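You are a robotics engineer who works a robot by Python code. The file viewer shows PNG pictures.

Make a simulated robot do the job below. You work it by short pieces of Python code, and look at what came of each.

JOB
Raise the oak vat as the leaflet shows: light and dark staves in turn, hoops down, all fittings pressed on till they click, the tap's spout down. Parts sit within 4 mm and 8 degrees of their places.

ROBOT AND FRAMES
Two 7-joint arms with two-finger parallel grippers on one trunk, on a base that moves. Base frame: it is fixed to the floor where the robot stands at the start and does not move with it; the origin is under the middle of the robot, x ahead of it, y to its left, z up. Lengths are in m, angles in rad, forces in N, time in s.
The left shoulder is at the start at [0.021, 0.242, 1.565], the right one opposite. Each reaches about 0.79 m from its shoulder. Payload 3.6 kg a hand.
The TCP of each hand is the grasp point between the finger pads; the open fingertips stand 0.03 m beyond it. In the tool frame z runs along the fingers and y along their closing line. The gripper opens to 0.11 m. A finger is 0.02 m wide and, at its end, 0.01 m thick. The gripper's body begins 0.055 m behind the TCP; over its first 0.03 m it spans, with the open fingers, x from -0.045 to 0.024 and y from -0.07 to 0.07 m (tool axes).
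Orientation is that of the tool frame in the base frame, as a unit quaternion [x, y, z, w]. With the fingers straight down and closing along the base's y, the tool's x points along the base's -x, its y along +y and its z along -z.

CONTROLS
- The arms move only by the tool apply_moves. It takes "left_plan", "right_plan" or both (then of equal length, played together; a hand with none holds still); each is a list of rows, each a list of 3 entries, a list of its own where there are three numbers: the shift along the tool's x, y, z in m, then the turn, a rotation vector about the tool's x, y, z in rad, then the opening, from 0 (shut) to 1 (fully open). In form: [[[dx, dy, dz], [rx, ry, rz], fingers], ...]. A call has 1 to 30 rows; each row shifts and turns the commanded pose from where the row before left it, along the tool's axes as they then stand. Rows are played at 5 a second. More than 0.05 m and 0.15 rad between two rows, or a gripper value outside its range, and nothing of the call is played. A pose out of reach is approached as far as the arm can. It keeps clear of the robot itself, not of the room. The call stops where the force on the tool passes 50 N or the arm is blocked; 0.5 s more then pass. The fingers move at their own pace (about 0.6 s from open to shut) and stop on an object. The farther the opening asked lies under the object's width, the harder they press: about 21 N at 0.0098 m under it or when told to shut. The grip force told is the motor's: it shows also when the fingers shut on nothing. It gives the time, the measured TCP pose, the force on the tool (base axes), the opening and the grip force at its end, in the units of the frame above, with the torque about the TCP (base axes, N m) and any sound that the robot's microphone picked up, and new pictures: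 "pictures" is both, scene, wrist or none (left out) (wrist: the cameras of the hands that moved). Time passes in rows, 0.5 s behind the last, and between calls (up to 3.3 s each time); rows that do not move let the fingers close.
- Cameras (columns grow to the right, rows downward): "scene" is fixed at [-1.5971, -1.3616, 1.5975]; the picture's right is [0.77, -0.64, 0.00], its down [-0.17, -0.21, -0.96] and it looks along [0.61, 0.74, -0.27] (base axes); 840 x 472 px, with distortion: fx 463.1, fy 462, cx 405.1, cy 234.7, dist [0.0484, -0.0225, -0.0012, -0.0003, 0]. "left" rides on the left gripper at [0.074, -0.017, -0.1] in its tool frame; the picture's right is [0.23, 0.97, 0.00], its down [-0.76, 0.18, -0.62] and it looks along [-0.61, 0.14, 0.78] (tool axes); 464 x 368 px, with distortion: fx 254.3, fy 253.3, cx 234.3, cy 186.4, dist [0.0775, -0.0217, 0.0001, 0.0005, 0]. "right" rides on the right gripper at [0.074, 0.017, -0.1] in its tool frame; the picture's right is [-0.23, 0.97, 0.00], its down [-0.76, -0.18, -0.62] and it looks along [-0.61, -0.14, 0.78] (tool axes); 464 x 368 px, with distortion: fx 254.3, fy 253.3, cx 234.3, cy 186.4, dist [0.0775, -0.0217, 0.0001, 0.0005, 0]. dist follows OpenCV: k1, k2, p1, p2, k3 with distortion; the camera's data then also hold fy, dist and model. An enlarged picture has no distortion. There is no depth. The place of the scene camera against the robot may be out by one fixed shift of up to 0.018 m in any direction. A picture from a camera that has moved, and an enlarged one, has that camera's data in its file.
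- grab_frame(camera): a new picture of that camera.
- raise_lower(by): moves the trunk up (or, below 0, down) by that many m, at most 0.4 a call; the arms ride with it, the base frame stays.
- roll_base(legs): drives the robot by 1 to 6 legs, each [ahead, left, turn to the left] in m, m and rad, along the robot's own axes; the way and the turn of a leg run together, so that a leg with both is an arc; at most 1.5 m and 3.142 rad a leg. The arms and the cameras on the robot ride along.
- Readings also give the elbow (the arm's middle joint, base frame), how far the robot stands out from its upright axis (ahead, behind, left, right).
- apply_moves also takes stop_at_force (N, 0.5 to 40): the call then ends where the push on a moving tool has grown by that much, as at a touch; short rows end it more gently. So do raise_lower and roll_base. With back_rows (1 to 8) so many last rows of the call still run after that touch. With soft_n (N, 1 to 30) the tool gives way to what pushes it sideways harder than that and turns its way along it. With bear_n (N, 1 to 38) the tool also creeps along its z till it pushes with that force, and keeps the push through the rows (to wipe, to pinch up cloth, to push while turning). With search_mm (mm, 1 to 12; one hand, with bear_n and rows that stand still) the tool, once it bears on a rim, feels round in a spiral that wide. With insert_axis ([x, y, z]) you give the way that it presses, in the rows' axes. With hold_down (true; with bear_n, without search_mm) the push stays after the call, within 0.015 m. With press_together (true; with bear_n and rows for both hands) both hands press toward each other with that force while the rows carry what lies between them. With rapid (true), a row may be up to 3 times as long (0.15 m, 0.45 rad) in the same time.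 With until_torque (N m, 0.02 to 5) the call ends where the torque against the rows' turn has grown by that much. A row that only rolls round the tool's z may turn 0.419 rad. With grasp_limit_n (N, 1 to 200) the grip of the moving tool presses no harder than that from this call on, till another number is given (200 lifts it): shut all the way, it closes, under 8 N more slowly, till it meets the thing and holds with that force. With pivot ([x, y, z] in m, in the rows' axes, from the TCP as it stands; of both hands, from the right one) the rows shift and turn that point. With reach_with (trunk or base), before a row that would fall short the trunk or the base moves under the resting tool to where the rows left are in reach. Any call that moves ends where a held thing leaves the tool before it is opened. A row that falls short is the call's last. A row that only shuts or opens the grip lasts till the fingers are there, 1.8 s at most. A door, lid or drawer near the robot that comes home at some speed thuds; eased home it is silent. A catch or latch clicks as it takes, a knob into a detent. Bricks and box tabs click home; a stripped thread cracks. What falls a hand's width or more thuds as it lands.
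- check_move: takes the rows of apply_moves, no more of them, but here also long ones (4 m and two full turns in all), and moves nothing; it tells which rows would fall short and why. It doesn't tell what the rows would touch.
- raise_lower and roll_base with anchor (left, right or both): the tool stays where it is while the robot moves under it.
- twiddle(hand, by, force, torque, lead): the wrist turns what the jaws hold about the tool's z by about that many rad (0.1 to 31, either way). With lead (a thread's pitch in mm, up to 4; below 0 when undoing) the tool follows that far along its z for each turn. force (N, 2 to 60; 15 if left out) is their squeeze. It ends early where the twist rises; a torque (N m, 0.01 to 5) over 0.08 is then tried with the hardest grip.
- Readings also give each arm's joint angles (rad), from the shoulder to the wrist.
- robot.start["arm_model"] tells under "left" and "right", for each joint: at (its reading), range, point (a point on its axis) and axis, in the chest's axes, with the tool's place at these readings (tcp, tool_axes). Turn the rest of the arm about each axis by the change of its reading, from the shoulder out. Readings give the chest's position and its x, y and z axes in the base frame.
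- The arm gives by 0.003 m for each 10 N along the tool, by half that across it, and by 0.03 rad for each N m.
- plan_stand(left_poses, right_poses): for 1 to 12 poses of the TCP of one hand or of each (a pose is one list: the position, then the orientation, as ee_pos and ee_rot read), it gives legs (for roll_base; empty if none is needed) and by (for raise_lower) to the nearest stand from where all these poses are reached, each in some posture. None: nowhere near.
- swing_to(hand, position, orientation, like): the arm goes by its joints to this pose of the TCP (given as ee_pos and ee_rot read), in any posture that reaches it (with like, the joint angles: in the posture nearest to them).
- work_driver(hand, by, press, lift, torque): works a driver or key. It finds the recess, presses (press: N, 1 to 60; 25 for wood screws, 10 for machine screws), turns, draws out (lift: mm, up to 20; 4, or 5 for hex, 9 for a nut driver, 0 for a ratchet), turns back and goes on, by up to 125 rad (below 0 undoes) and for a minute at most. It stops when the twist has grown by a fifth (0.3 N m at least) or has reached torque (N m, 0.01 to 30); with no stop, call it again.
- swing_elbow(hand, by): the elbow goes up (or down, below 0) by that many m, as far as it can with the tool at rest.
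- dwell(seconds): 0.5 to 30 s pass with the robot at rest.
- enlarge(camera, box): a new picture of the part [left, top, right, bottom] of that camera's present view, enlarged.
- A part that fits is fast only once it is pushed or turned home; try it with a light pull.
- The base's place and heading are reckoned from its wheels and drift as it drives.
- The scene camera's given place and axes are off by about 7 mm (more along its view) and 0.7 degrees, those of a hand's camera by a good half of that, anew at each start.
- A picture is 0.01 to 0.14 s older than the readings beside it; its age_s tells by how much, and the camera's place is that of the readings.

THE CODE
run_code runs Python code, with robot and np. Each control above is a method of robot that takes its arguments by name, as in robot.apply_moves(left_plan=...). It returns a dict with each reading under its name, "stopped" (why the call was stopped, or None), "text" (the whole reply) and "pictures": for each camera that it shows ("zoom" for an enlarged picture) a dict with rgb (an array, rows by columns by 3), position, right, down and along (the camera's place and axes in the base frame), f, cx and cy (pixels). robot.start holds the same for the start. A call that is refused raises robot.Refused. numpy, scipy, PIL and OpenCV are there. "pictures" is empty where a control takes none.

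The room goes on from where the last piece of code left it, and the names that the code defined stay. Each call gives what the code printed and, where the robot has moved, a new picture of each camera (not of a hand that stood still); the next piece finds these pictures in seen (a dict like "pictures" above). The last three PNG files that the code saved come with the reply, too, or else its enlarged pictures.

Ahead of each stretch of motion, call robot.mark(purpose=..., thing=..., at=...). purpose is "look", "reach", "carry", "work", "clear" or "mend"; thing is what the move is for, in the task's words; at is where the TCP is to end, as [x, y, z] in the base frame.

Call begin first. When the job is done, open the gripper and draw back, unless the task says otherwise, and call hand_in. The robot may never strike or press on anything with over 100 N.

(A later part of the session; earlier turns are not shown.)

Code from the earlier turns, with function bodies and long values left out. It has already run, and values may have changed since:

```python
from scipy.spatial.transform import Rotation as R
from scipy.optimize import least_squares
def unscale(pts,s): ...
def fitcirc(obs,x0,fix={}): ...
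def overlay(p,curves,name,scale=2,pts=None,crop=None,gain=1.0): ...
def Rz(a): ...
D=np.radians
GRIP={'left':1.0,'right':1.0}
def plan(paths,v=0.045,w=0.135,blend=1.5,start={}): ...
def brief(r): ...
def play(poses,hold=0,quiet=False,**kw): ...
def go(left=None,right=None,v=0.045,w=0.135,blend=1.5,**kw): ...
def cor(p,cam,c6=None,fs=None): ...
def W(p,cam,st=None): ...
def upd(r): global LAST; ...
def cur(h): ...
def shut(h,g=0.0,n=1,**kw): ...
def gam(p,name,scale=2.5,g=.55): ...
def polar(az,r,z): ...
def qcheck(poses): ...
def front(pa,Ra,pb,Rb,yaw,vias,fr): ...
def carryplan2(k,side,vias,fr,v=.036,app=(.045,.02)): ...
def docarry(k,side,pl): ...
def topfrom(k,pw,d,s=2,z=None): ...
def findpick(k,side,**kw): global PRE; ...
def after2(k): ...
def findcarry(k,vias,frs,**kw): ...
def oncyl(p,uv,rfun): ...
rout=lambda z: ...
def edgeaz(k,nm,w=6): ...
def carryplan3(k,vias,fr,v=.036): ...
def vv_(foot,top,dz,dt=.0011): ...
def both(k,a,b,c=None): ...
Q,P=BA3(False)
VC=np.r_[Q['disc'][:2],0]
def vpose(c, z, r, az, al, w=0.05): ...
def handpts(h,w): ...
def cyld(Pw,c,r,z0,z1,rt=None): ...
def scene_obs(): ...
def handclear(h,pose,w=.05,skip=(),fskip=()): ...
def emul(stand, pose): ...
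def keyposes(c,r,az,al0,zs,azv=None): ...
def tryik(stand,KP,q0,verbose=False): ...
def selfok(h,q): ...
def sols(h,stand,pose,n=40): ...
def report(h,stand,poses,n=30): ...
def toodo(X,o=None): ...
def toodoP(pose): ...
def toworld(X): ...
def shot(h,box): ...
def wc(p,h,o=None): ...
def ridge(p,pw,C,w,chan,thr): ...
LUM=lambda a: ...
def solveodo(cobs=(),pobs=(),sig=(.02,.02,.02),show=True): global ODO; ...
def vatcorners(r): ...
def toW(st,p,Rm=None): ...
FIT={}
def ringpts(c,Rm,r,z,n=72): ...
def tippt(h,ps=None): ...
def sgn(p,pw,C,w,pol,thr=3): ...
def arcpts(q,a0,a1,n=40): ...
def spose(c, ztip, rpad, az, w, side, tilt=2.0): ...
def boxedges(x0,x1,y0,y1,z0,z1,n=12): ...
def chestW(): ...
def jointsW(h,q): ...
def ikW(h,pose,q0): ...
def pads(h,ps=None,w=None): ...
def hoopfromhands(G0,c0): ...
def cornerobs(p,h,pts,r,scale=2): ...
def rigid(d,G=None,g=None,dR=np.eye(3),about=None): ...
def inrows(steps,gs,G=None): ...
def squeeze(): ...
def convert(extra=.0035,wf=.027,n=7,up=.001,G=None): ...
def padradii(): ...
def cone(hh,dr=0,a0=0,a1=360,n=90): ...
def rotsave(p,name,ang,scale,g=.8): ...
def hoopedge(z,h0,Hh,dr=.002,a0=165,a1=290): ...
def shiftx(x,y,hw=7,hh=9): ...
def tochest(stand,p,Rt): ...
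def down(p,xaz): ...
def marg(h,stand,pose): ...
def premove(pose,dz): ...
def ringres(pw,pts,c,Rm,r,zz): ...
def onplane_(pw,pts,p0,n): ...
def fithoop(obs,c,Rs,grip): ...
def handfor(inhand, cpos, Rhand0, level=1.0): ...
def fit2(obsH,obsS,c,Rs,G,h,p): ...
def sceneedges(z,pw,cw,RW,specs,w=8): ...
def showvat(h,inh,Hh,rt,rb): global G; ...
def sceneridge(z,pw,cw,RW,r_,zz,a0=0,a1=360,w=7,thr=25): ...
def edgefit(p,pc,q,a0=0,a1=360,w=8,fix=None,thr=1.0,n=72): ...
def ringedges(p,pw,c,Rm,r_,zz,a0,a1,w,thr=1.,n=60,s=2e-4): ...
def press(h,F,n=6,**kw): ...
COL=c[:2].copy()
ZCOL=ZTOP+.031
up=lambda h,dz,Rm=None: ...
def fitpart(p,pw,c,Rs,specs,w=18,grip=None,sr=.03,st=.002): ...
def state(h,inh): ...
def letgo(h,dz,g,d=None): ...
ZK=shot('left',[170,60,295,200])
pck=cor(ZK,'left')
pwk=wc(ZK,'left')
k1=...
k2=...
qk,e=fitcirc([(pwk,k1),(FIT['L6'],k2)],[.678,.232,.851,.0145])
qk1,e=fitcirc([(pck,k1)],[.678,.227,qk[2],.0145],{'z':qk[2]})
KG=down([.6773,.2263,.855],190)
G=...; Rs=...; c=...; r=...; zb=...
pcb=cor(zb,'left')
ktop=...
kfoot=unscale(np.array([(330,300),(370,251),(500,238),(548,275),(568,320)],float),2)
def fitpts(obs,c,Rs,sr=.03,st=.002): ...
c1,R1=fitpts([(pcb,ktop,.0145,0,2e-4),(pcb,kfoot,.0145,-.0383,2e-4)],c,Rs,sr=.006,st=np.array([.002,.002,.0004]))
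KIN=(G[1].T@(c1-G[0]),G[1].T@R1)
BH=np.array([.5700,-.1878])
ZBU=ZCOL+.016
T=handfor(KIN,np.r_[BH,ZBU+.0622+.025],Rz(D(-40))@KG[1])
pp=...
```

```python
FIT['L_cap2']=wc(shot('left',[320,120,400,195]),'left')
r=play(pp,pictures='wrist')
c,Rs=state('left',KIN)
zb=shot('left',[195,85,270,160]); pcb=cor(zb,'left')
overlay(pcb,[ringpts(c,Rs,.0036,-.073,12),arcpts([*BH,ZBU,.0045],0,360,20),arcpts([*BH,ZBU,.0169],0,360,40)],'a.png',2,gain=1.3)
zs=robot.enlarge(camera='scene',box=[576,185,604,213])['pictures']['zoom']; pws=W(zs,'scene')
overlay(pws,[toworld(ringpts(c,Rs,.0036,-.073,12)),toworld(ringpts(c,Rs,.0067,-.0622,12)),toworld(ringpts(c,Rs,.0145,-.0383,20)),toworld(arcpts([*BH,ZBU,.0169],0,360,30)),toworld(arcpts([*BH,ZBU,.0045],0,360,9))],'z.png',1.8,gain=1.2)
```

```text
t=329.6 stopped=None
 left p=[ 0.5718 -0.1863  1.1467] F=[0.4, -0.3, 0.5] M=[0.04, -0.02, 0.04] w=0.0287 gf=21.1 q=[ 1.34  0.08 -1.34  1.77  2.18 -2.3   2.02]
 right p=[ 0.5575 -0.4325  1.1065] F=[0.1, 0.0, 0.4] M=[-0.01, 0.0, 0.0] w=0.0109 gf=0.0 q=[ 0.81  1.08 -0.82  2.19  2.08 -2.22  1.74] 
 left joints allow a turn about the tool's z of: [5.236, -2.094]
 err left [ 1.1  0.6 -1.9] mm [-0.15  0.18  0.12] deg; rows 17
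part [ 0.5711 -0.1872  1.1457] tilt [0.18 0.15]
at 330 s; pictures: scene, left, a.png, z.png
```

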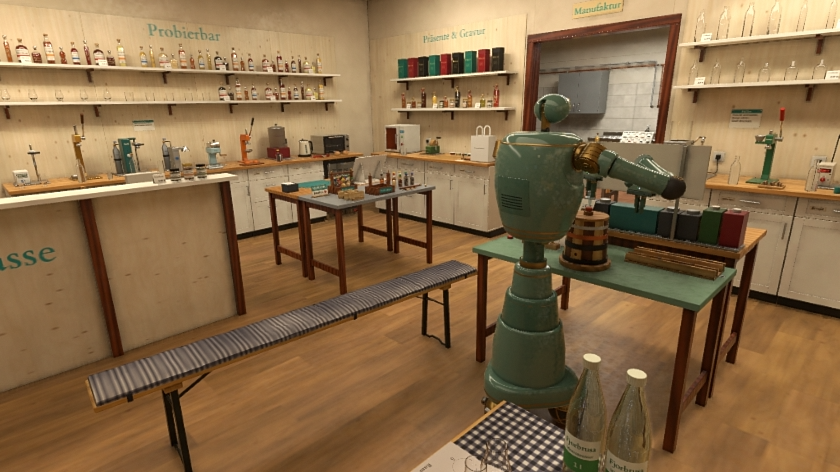

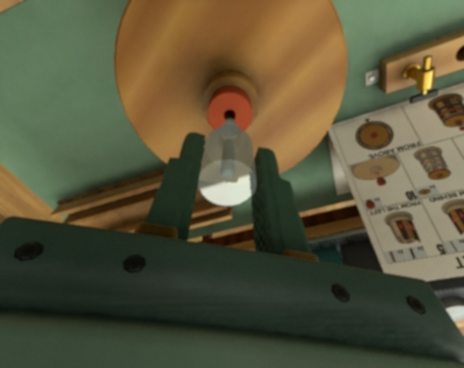

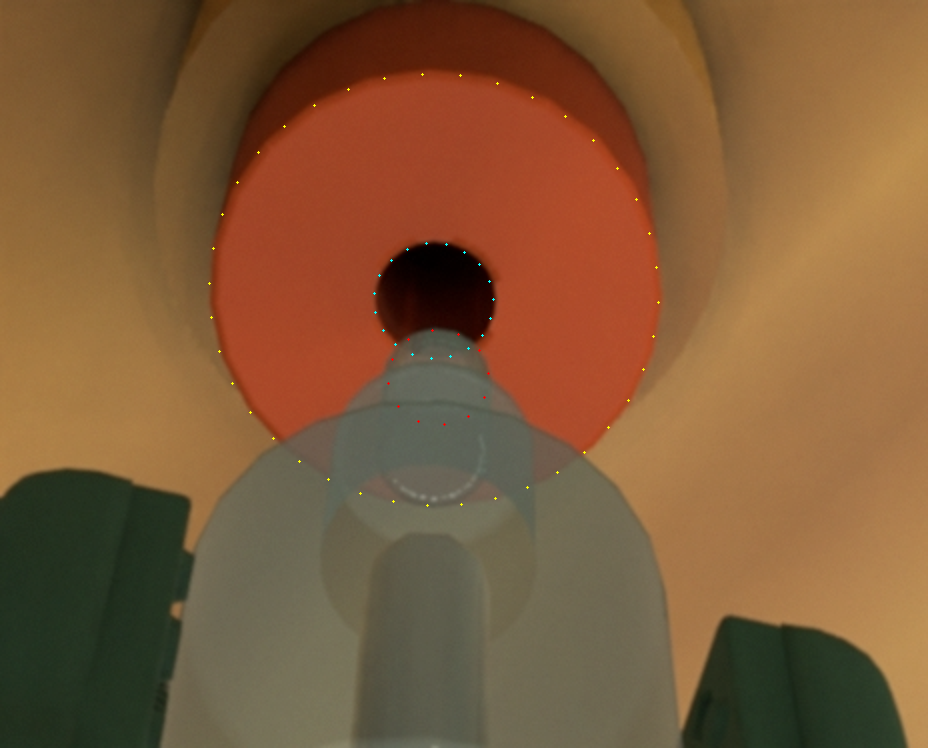

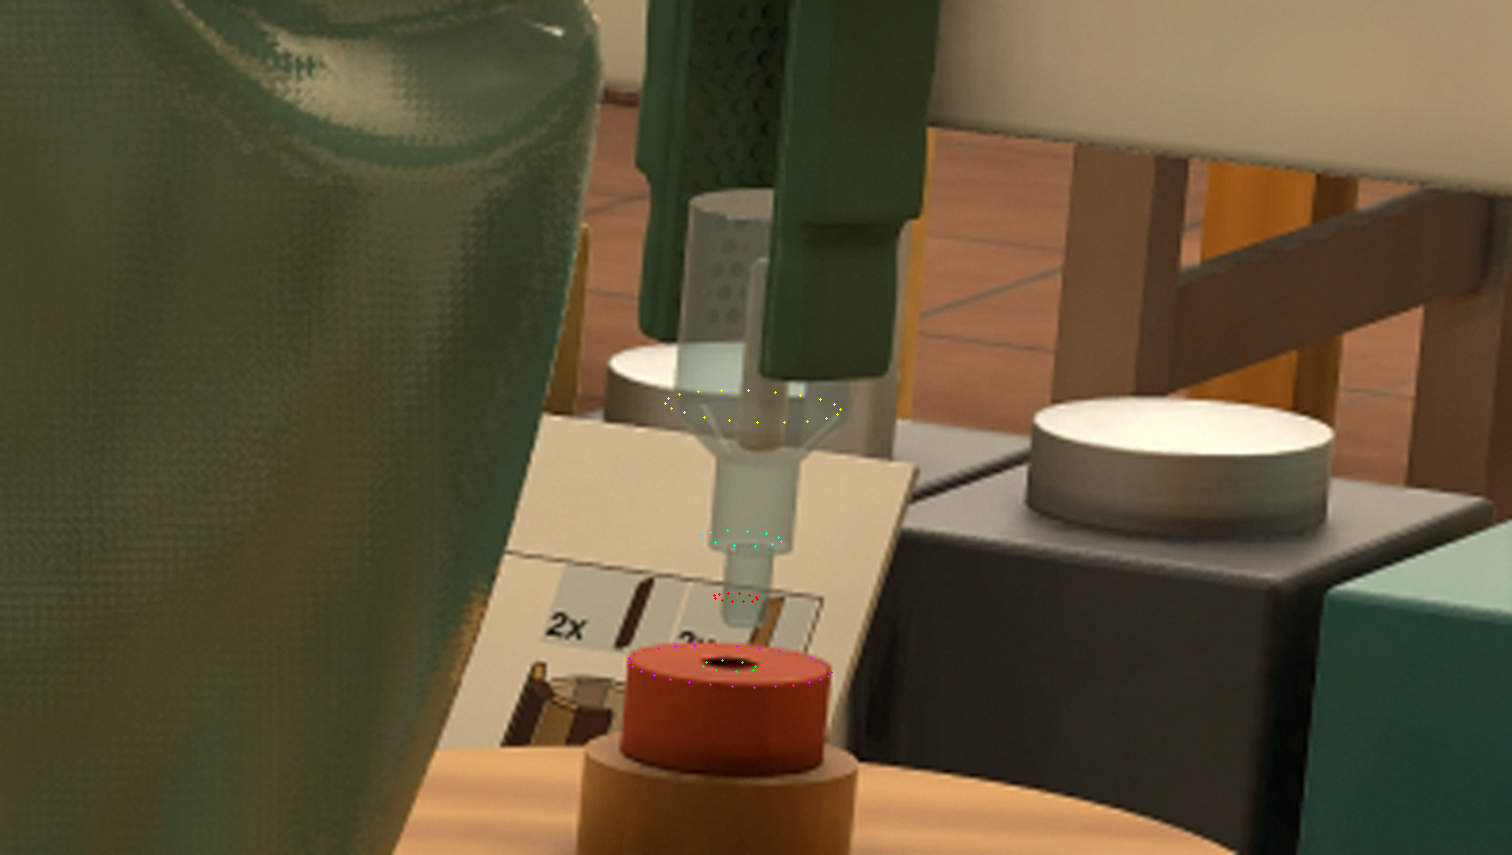

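```python
def nudge(h,d,n=1,**kw):
    Rm=cur(h)[1]; r=upd(robot.apply_moves(**{h+'_plan':[[list(map(float,Rm.T@np.array(d)/n)),[0,0,0],GRIP[h]]]*n},**kw)); brief(r); return r
r=nudge('left',[-.0027,.00035,-.003],2,pictures='wrist')
c,Rs=state('left',KIN)
zb=shot('left',[205,95,255,140]); gam(zb,'a.png',2,.8)
zs=robot.enlarge(camera='scene',box=[581,193,599,208])['pictures']['zoom']; gam(zs,'z.png',1.8,.8)
```

```text
t=330.2 stopped=None
 left p=[ 0.5694 -0.1856  1.1447] F=[-0.5, -0.1, -0.6] M=[0.0, 0.0, 0.02] w=0.0287 gf=21.3 q=[ 1.33  0.08 -1.34  1.78  2.17 -2.29  2.02]
 right p=[ 0.5575 -0.4326  1.1065] F=[-0.2, 0.0, -0.1] M=[0.06, -0.02, -0.01] w=0.0109 gf=0.1 q=[ 0.81  1.08 -0.82  2.19  2.08 -2.22  1.74] 
 left joints allow a turn about the tool's z of: [5.411, -2.094]
part [ 0.5687 -0.1859  1.1438] tilt [0.16 0.09]
at 330 s; pictures: scene, a.png, z.png
```

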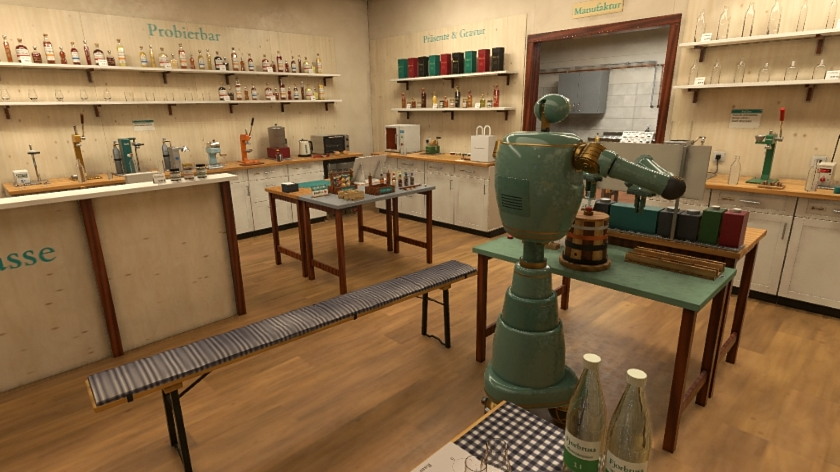

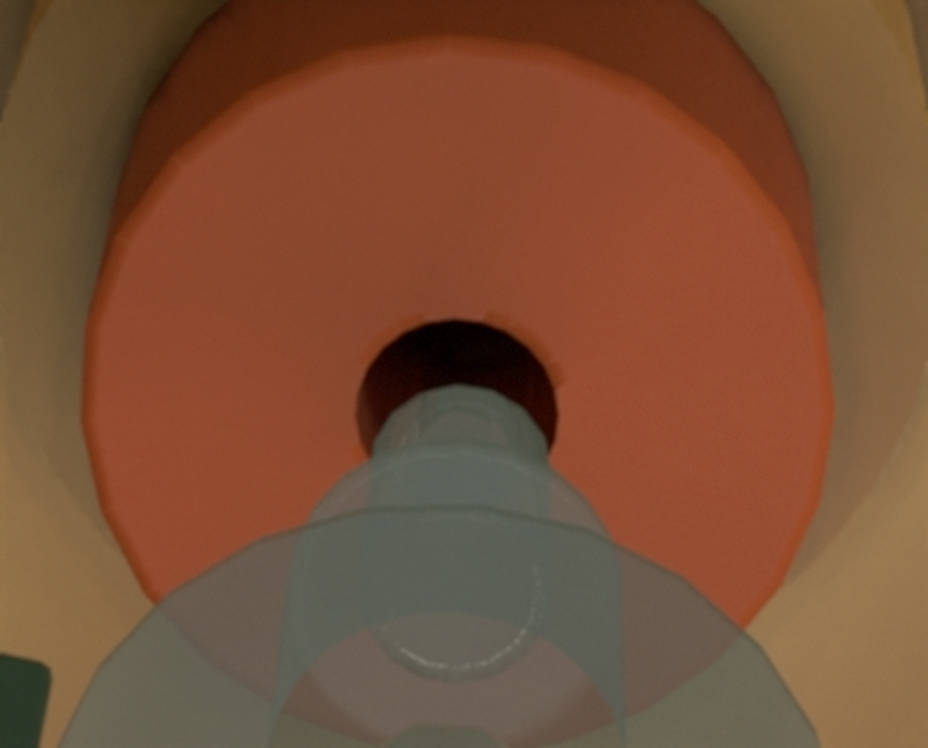

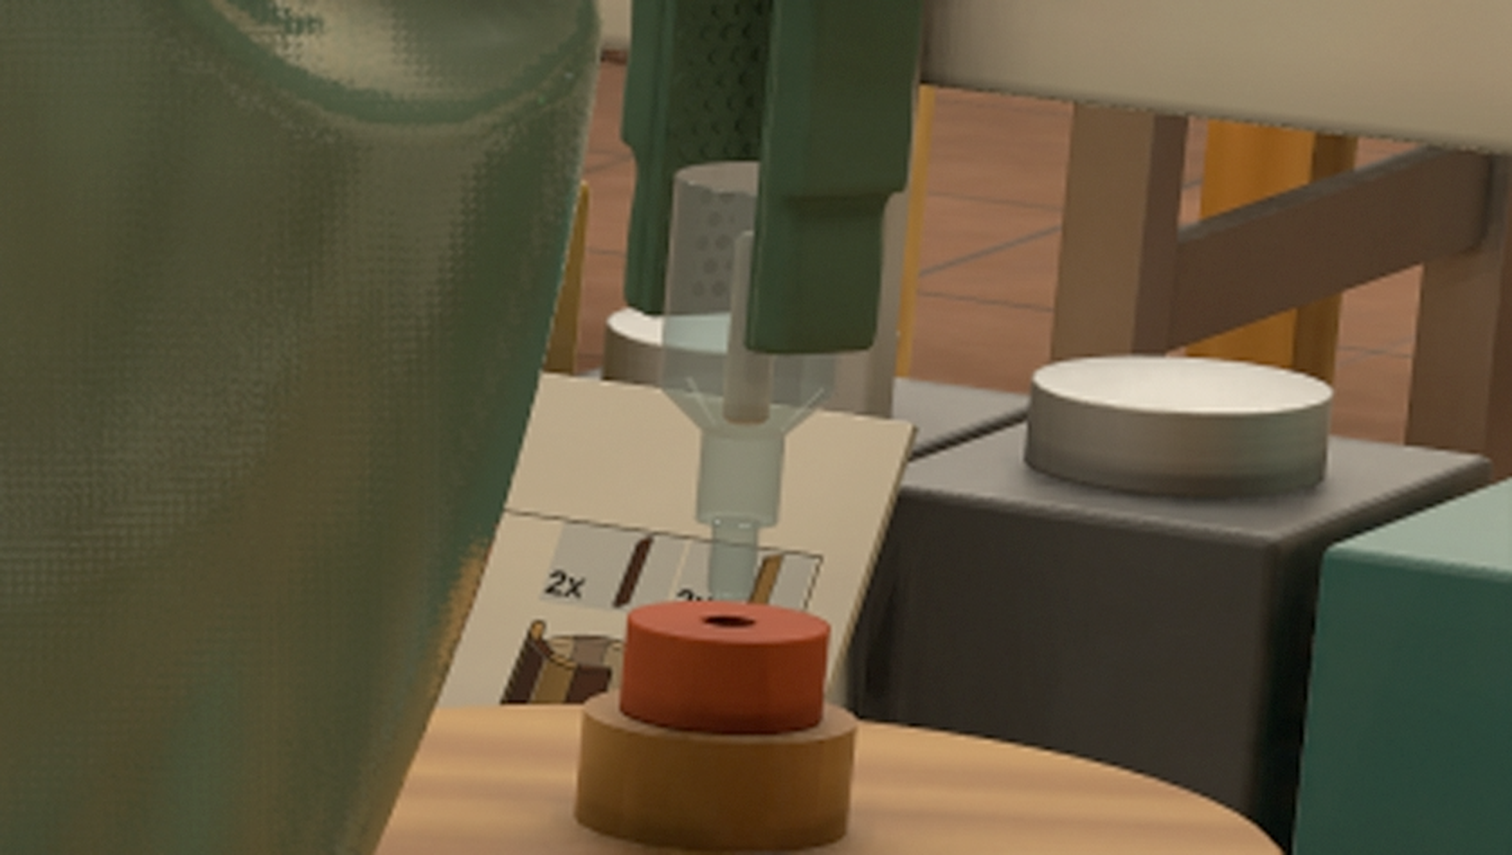

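```python
robot.mark(purpose='work',thing='airlock',at=[0.569,-0.186,1.124])
G=cur('left'); dn=list(map(float,G[1].T@np.array([0,-.0001,-.003])))
r=upd(robot.apply_moves(left_plan=[[dn,[0,0,0],0.]]*3,stop_at_force=5)); brief(r)
if not r['stopped']:
    r=press('left',22,8,pictures='wrist')
c,Rs=state('left',KIN); print('gap',c[2]-ZBU-.0622)
zs=robot.enlarge(camera='scene',box=[581,193,599,208])['pictures']['zoom']; gam(zs,'z.png',1.8,.8)
```

```text
t=331.8 stopped=None
 left p=[ 0.5692 -0.1867  1.1355] F=[0.2, 0.4, 0.0] M=[-0.02, -0.02, 0.0] w=0.0287 gf=21.2 q=[ 1.31  0.08 -1.35  1.78  2.14 -2.28  2.01]
 right p=[ 0.5575 -0.4326  1.1065] F=[-0.8, -0.7, -0.1] M=[-0.01, 0.0, -0.01] w=0.0109 gf=0.1 q=[ 0.81  1.08 -0.82  2.19  2.08 -2.22  1.74] 
 left joints allow a turn about the tool's z of: [5.236, -2.094]
t=333.6 stopped=None
 left p=[ 0.5694 -0.1867  1.1267] F=[2.3, 1.9, 21.4] M=[0.16, 0.01, 0.02] w=0.0287 gf=21.2 q=[ 1.29  0.08 -1.36  1.77  2.1  -2.27  2.  ]
 right p=[ 0.5584 -0.4318  1.1058] F=[0.3, -0.1, 0.6] M=[0.0, 0.0, 0.01] w=0.0109 gf=0.1 q=[ 0.81  1.08 -0.82  2.19  2.08 -2.22  1.74] 
 left joints allow a turn about the tool's z of: [5.236, -2.094] | heard: snap
part [ 0.5687 -0.1871  1.1259] tilt [-0.27  0.06]
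gap 0.003271338644603529
at 334 s; pictures: scene, left, z.png
```

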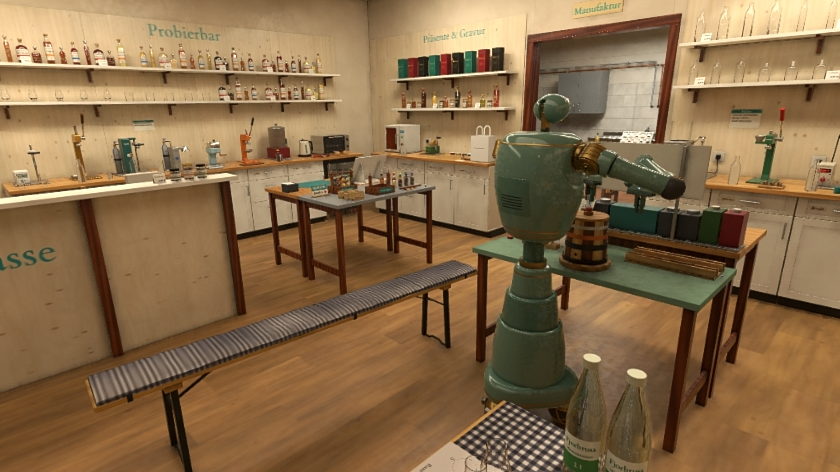

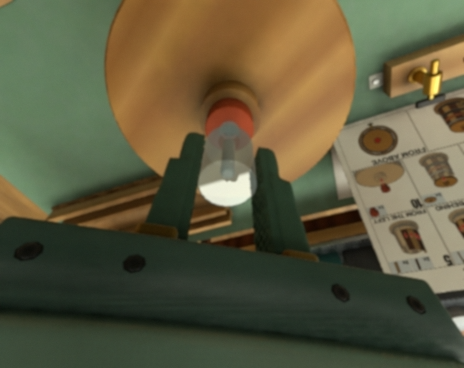

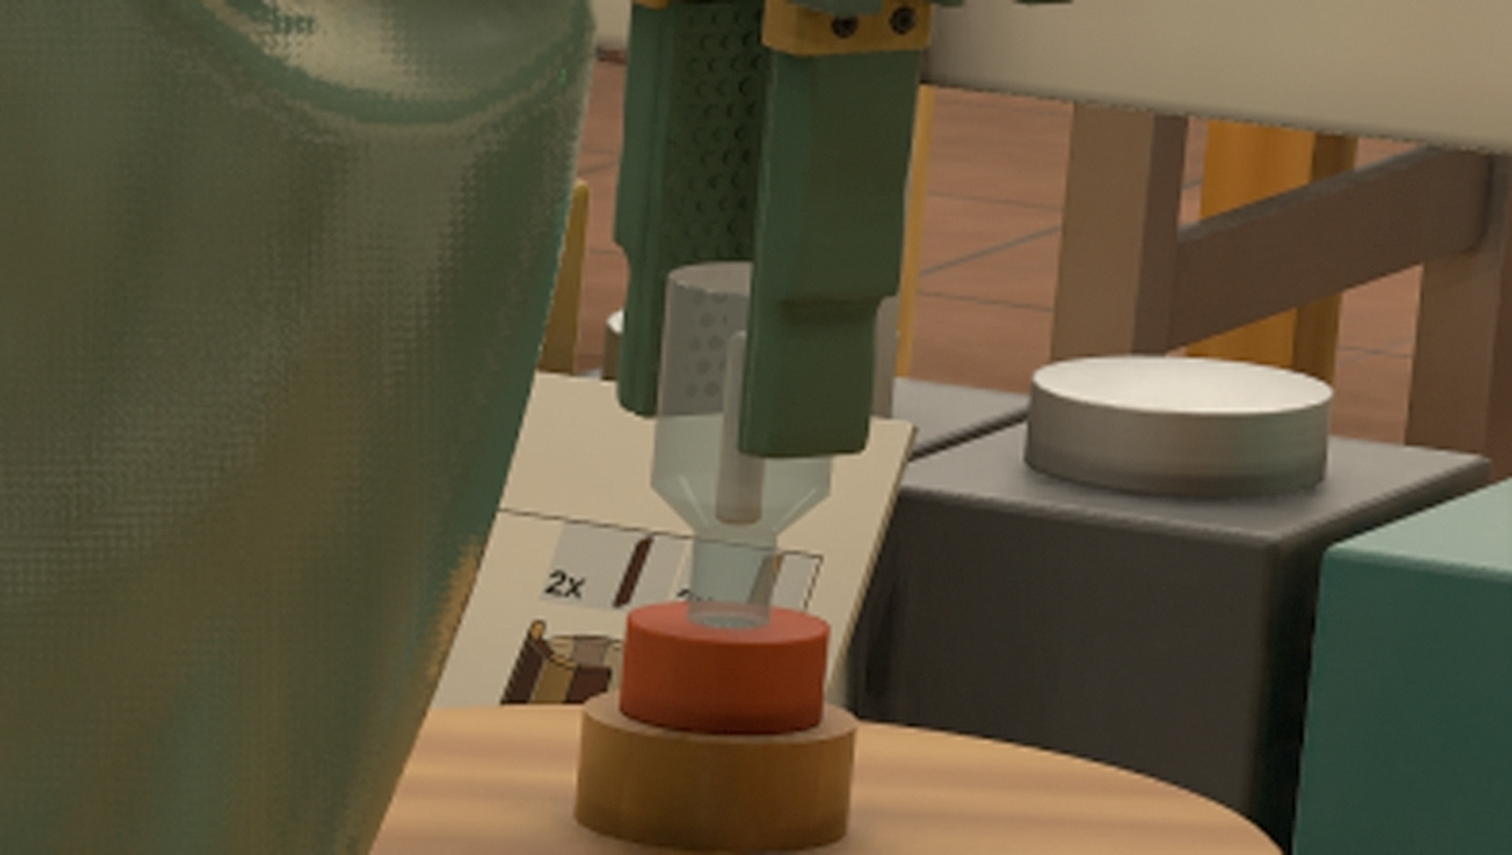

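```python
robot.mark(purpose='clear',thing='airlock',at=[0.569,-0.187,1.17])
r=letgo('left',.0105,.42)
CP=toodo(P['cap']); CPH=down([CP[0],CP[1],.835],200); G=cur('left')
robot.mark(purpose='reach',thing='red cap',at=[float(CP[0]),float(CP[1]),.792])
pp=plan({'left':[(G[0]+[0,0,.048],None,.42),(G[0]+[.025,.09,.045],Rz(D(10))@G[1],.45),([.66,.31,.96],CPH[1],.55),(CPH[0],CPH[1],.55)]},v=.044,w=.11,blend=1.6); print(len(pp['left']),qcheck(pp))
print([(round(float(np.hypot(*(x[:2]-G[0][:2]))),3),round(float(x[2]-.03-1.125),3)) for x,Rm,g in pp['left'][:6]])
r=play(pp,pictures='wrist')
ZP=shot('left',[180,75,285,180]); pcp=cor(ZP,'left')
overlay(pcp,[arcpts([CP[0],CP[1],.773,.018],0,360,36),arcpts([CP[0],CP[1],.759,.018],0,360,36)],'a.png',2,gain=1.3); gam(FIT['L_cap2'],'b.png',2,.8)
zs=robot.enlarge(camera='scene',box=[576,180,604,210])['pictures']['zoom']; gam(zs,'z.png',1.6,.8); ZKT=zs
```

```text
t=334.6 stopped=None
 left p=[ 0.5691 -0.1857  1.1284] F=[-0.4, 1.2, -0.2] M=[0.0, 0.02, 0.01] w=0.0459 gf=0.1 q=[ 1.3   0.08 -1.36  1.78  2.11 -2.26  2.  ]
 right p=[ 0.5582 -0.4337  1.1052] F=[-0.3, -1.0, 0.0] M=[-0.01, 0.03, 0.0] w=0.0109 gf=0.0 q=[ 0.81  1.08 -0.82  2.19  2.09 -2.22  1.74] 
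 left joints allow a turn about the tool's z of: [5.236, -2.094]
20 every row is in reach
[(0.0, -0.027), (0.0, -0.014), (0.01, 0.013), (0.045, 0.02), (0.086, 0.016), (0.126, 0.001)]
t=339.0 stopped=None
 left p=[0.6778 0.3653 0.8325] F=[-0.7, 0.1, -1.1] M=[-0.03, -0.01, -0.02] w=0.0599 gf=0.1 q=[ 0.62  0.84 -0.91  0.86  1.54 -1.25  0.67]
 right p=[ 0.5582 -0.4334  1.1051] F=[0.7, -0.6, 0.9] M=[0.01, 0.02, 0.02] w=0.0109 gf=0.1 q=[ 0.81  1.08 -0.82  2.19  2.09 -2.22  1.74] 
 left joints allow a turn about the tool's z of: [3.665, -2.269]
 err left [-1.9 -1.6 -2.8] mm [0.05 0.05 0.12] deg; rows 19
at 339 s; pictures: scene, left, a.png, b.png, z.png
```

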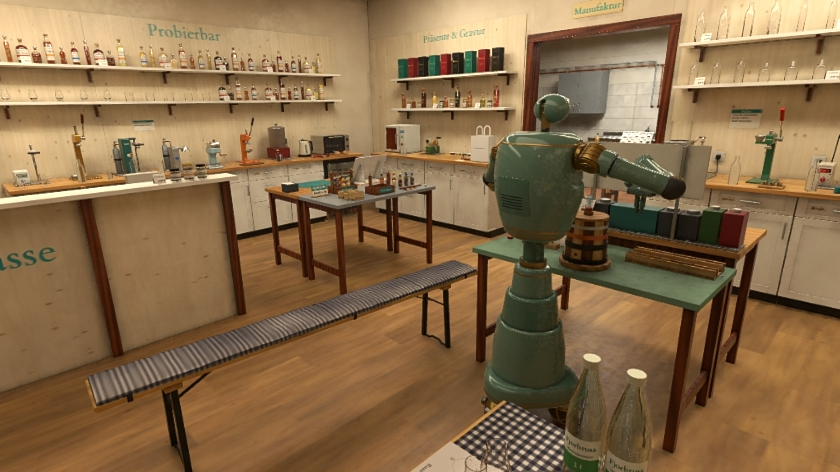

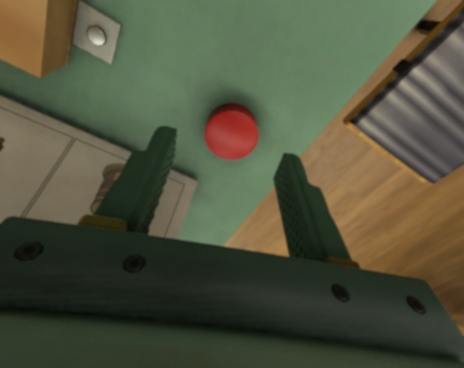

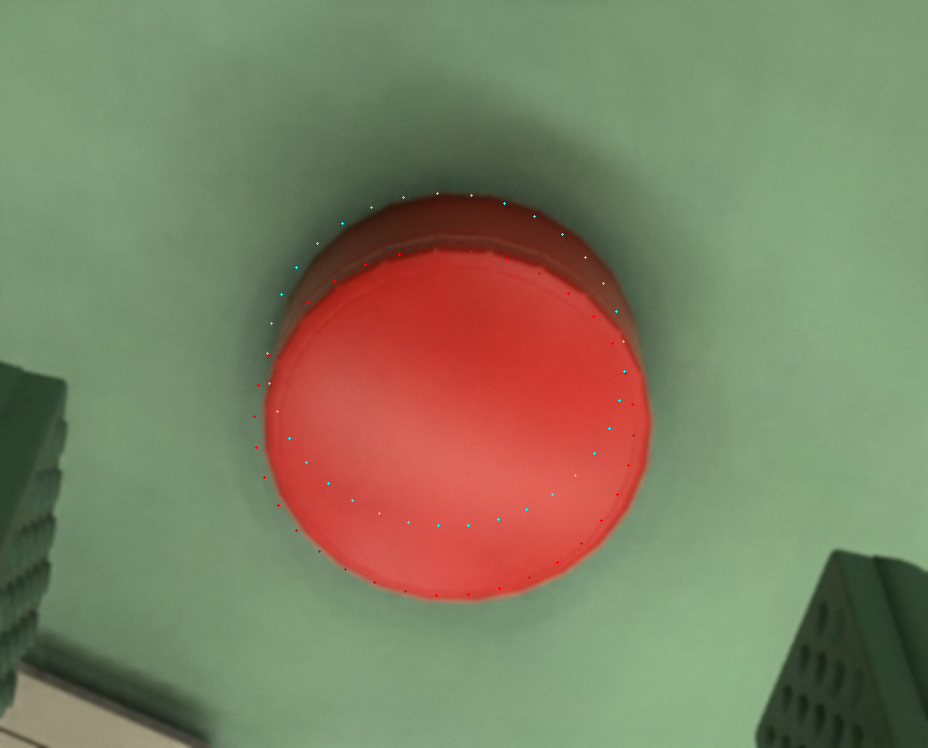

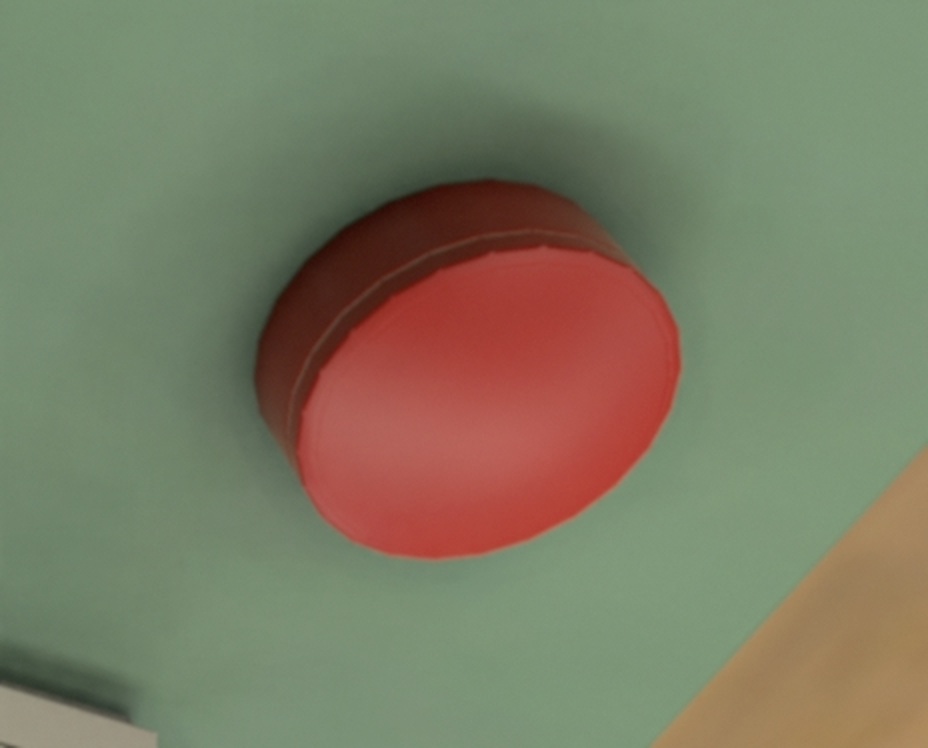

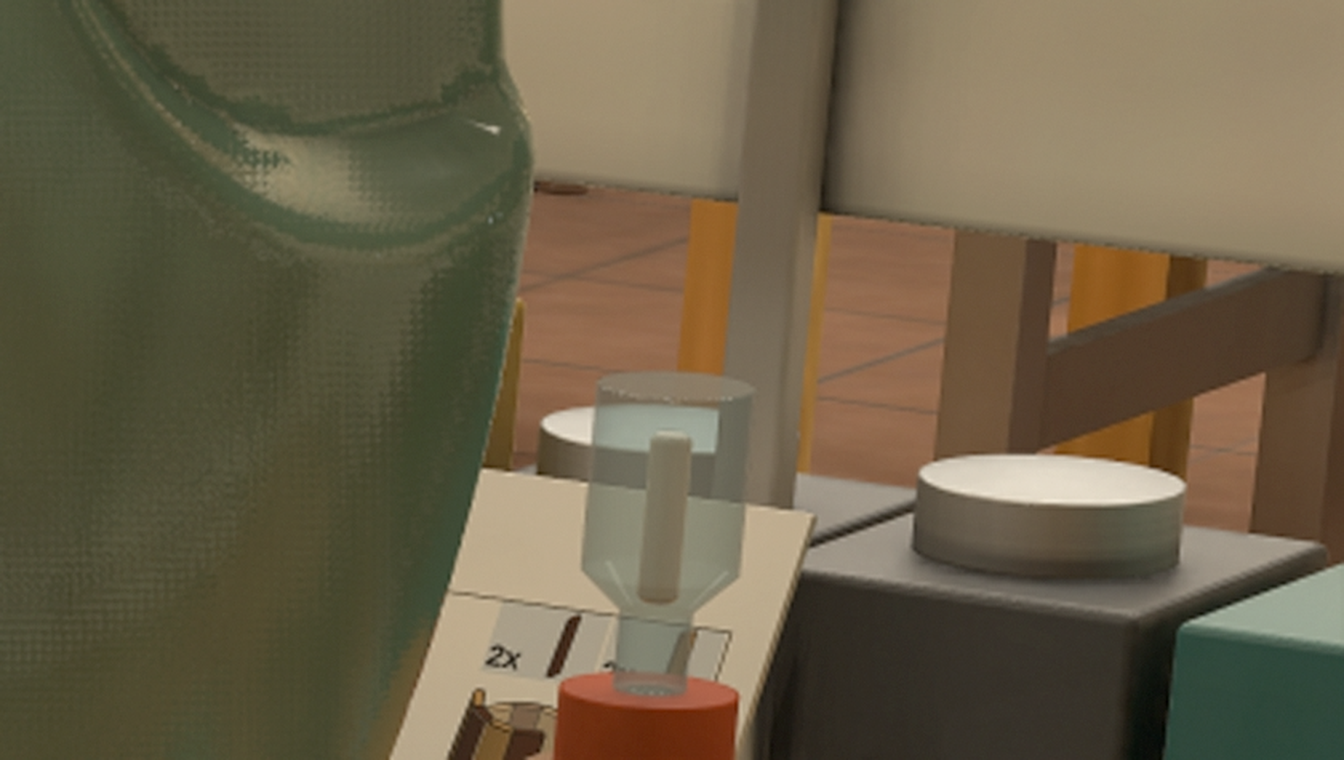

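```python
qp,e,pp1=edgefit(ZP,pcp,[CP[0],CP[1]+.001,.773,.0183],-100,140,10); print(qp,e)
p2=unscale(np.array([(300,460),(330,520),(385,552),(440,558),(510,543),(580,510),(640,455),(680,370),(668,305),(620,260)],float),2)
print(fitcirc([(wc(ZP,'left'),pp1),(FIT['L_cap2'],p2)],[.68,.372,.773,.018]))
print('foot',fitcirc([(pcp,unscale(np.array([(305,285),(370,218),(455,194),(545,215),(610,280)],float),2))],[*qp[:2],.759,qp[3]],{'x':qp[0],'y':qp[1],'r':qp[3]}))
CG=down([qp[0],qp[1],.7928],200)
r=go(left=[(CG[0]+[0,0,.02],CG[1],.48),(CG[0],CG[1],.46)],v=.012,w=.1,blend=1,stop_at_force=5)
if not r['stopped']:
    r=shut('left',0.,2); brief(r); GP=cur('left'); print((GP[0]-CG[0])*1e3,np.degrees(R.from_matrix(GP[1]@CG[1].T).as_rotvec()))
    zb=shot('left',[170,100,295,225]); pcb=cor(zb,'left'); c=np.array([qp[0],qp[1],.773])
    overlay(pcb,[ringpts(c,np.eye(3),qp[3],0,36),ringpts(c,np.eye(3),qp[3],-.014,36)],'a.png',2,gain=1.3)
```

```text
[0.679  0.3675 0.773  0.0182] 0.00010046583084736932
(array([0.6794, 0.3734, 0.7724, 0.0183]), 0.00017318580898301845)
foot (array([0.679 , 0.3675, 0.7596, 0.0182]), 0.0003057519396895981)
t=341.2 stopped=None
 left p=[0.6799 0.3677 0.795 ] F=[0.5, -0.1, -0.7] M=[-0.02, 0.02, 0.03] w=0.0510 gf=0.1 q=[ 0.67  0.68 -0.88  0.52  1.53 -1.15  0.43]
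 right p=[ 0.5581 -0.4334  1.1051] F=[-0.3, -0.5, -1.0] M=[0.0, -0.04, 0.0] w=0.0109 gf=0.1 q=[ 0.81  1.08 -0.82  2.19  2.09 -2.22  1.74] 
 left joints allow a turn about the tool's z of: [3.316, -2.443]
 err left [ 0.7 -0.1  2. ] mm [-0.23  0.03 -0.08] deg; rows 5
t=342.2 stopped=None
 left p=[0.6797 0.3679 0.7948] F=[0.4, 0.0, -0.5] M=[-0.03, 0.0, -0.02] w=0.0356 gf=20.5 q=[ 0.67  0.68 -0.88  0.52  1.53 -1.15  0.43]
 right p=[ 0.5582 -0.4334  1.105 ] F=[0.3, 0.8, 0.2] M=[0.0, -0.01, 0.03] w=0.0109 gf=0.1 q=[ 0.81  1.08 -0.82  2.19  2.09 -2.22  1.74] 
 left joints allow a turn about the tool's z of: [3.316, -2.443]
[0.4584 0.0481 1.8658] [-0.1629  0.1501 -0.0713]
at 342 s; pictures: scene, left, a.png
```

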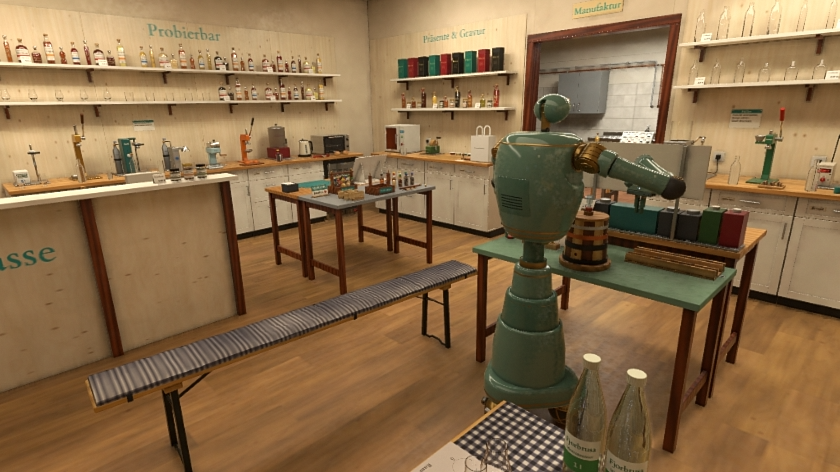

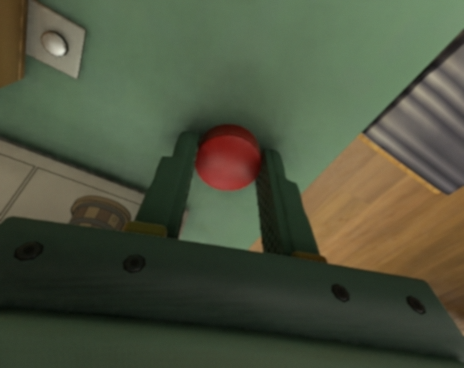

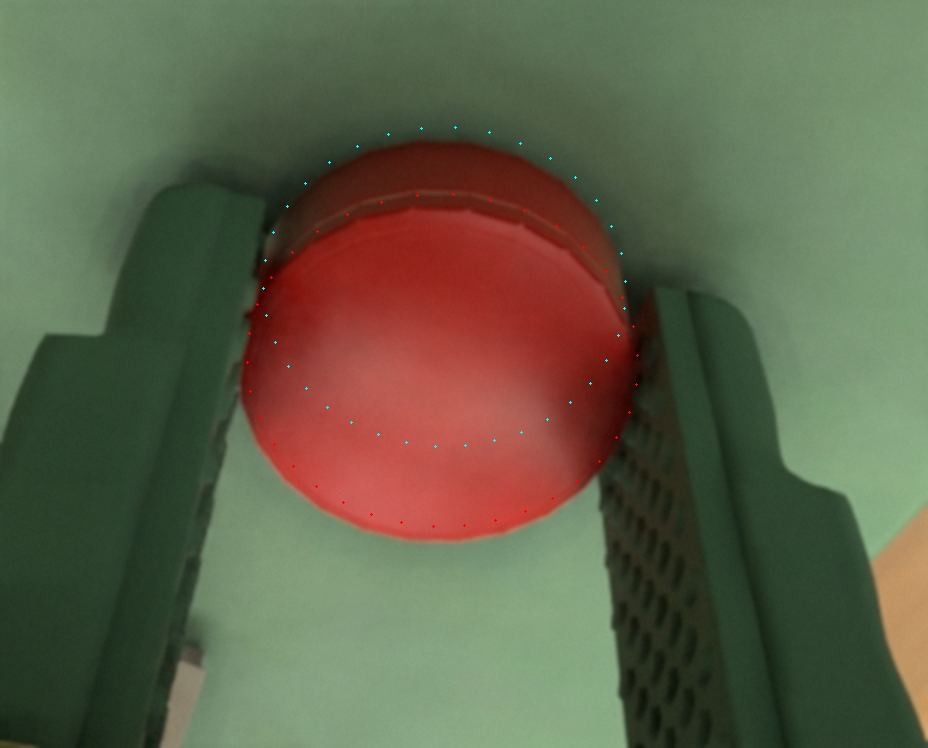

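```python
q2,e,_=edgefit(zb,pcb,[qp[0]+.0015,qp[1],.7728,.0183],-40,80,10,{'z':.7728,'r':.0183}); q2b,e2,_=edgefit(zb,pcb,[q2[0],q2[1],.7592,.0183],150,250,8,{'z':.7592,'r':.0183}); print(q2,e,q2b,e2)
cc=np.r_[(q2[:2]+q2b[:2])/2,.7728]; CIN=(GP[1].T@(cc-GP[0]),GP[1].T); print(CIN[0])
ZK_=1.1245; T=handfor(CIN,np.r_[BH,ZK_+.0135+.010],Rz(D(-50))@CG[1]); print(T[0])
pp=plan({'left':[(GP[0]+[-.003,-.003,.03],None,0.),([.665,.30,.95],Rz(D(-8))@CG[1],0.),([.625,.04,1.18],Rz(D(-28))@CG[1],0.),(T[0]+[.01,.04,.012],T[1],0.),(T[0],T[1],0.)]},v=.044,w=.11,blend=2.2); print(len(pp['left']),qcheck(pp))
robot.mark(purpose='carry',thing='red cap',at=[float(T[0][0]),float(T[0][1]),1.15])
r=play(pp,pictures='wrist')
c,Rs=state('left',CIN)
zb=shot('left',[180,95,280,200]); pcb=cor(zb,'left')
overlay(pcb,[ringpts(c,Rs,.0183,0,36),ringpts(c,Rs,.0183,-.0136,36),arcpts([*BH,ZK_,.0145],0,360,30),arcpts([*BH,ZK_-.0383,.0145],0,360,30),arcpts([*BH,ZBU,.0169],0,360,40)],'a.png',2,gain=1.3)
zs=robot.enlarge(camera='scene',box=[576,177,604,205])['pictures']['zoom']; pws=W(zs,'scene')
overlay(pws,[toworld(ringpts(c,Rs,.0183,0,24)),toworld(ringpts(c,Rs,.0183,-.0136,24)),toworld(arcpts([*BH,ZK_,.0145],0,360,24)),toworld(arcpts([*BH,ZBU,.0169],0,360,30))],'z.png',1.8,gain=1.2)
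```

```text
[0.6808 0.3679 0.7728 0.0183] 7.498585157296148e-05 [0.6803 0.3677 0.7592 0.0183] 6.3624250870321e-05
[-0.0012 -0.0001  0.0219]
[ 0.5691 -0.1871  1.1699]
21 every row is in reach
t=346.6 stopped=None
 left p=[ 0.5671 -0.1871  1.1694] F=[-0.3, 0.0, -0.3] M=[0.0, 0.0, 0.01] w=0.0356 gf=21.2 q=[ 1.42  0.07 -1.35  1.78  2.24 -2.28  2.05]
 right p=[ 0.5583 -0.4335  1.105 ] F=[0.2, 0.4, -0.3] M=[-0.04, -0.01, -0.02] w=0.0109 gf=0.0 q=[ 0.81  1.08 -0.82  2.19  2.08 -2.22  1.74] 
 left joints allow a turn about the tool's z of: [5.411, -2.094]
 err left [-2.2 -0.2  0.2] mm [-0.09 -0.21  0.05] deg; rows 20
part [ 0.5679 -0.188   1.1483] tilt [-0.21  0.09]
at 347 s; pictures: scene, left, a.png, z.png
```

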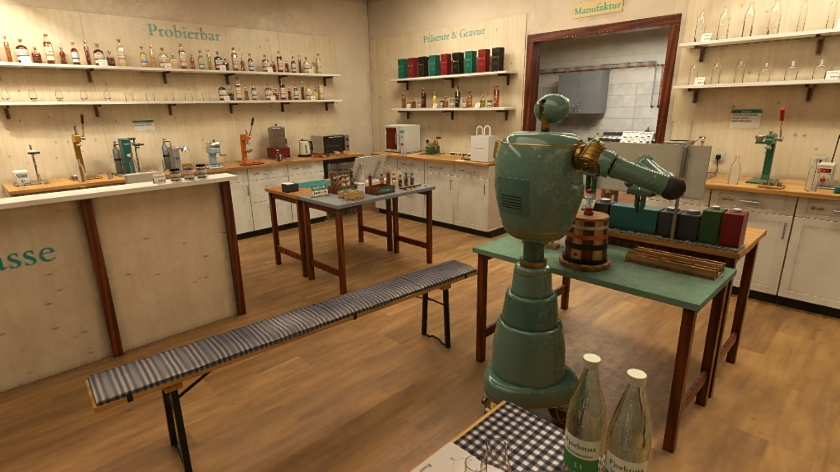

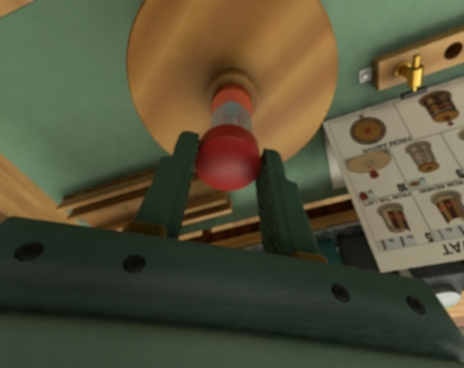

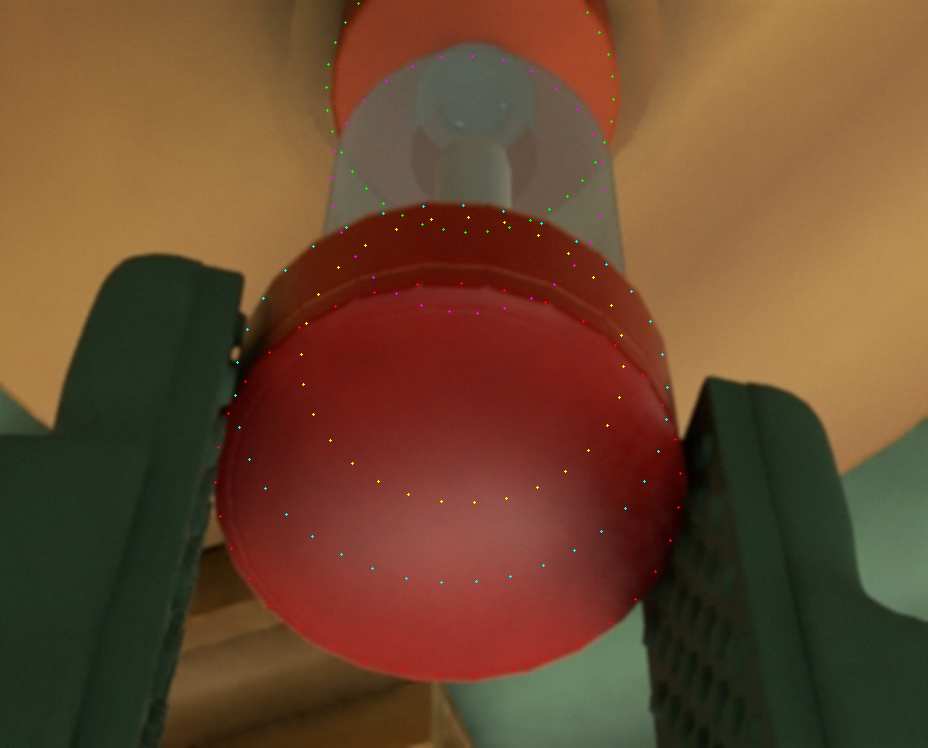

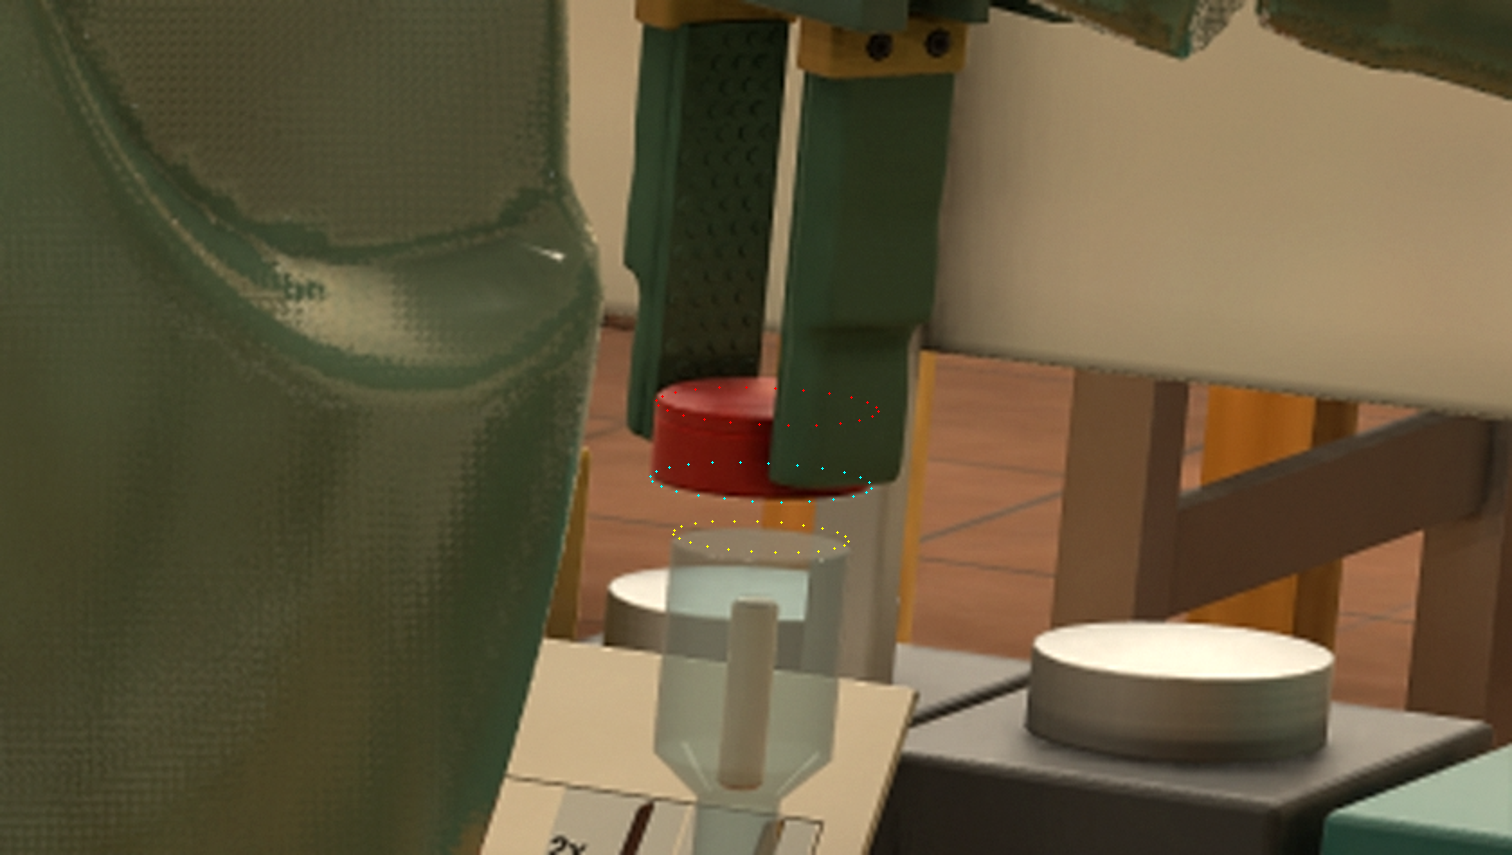

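```python
G=cur('left'); rows=[[list(map(float,G[1].T@np.array(d))),[0,0,0],0.] for d in([.0016,.0004,-.004],[.0011,.0002,-.003],[0,0,-.002])]
r=upd(robot.apply_moves(left_plan=rows,pictures='wrist')); brief(r)
c,Rs=state('left',CIN)
zb=shot('left',[180,95,280,200]); pcb=cor(zb,'left')
qa,e,_=edgefit(zb,pcb,[*BH,ZBU,.0169],60,110,12,{'z':ZBU,'r':.0169})
overlay(pcb,[ringpts(c,Rs,.0183,-.0136,36),arcpts([*c[:2],ZK_-.0395,.0145],0,360,30),arcpts([*c[:2],ZBU,.0169],0,360,40)],'a.png',2,gain=1.3)
zs=robot.enlarge(camera='scene',box=[576,177,604,205])['pictures']['zoom']; gam(zs,'z.png',1.8,.8)
```

```text
t=347.6 stopped=None
 left p=[ 0.5706 -0.1867  1.161 ] F=[0.2, 0.3, 0.5] M=[-0.02, 0.04, 0.01] w=0.0356 gf=20.9 q=[ 1.39  0.08 -1.35  1.77  2.22 -2.27  2.02]
 right p=[ 0.5582 -0.4337  1.105 ] F=[0.2, 0.5, 0.4] M=[-0.05, 0.0, 0.0] w=0.0109 gf=0.0 q=[ 0.81  1.08 -0.82  2.19  2.08 -2.22  1.74] 
 left joints allow a turn about the tool's z of: [5.411, -2.094]
part [ 0.572  -0.1875  1.1394] tilt [-0.21  0.04]
at 348 s; pictures: scene, left, a.png, z.png
```

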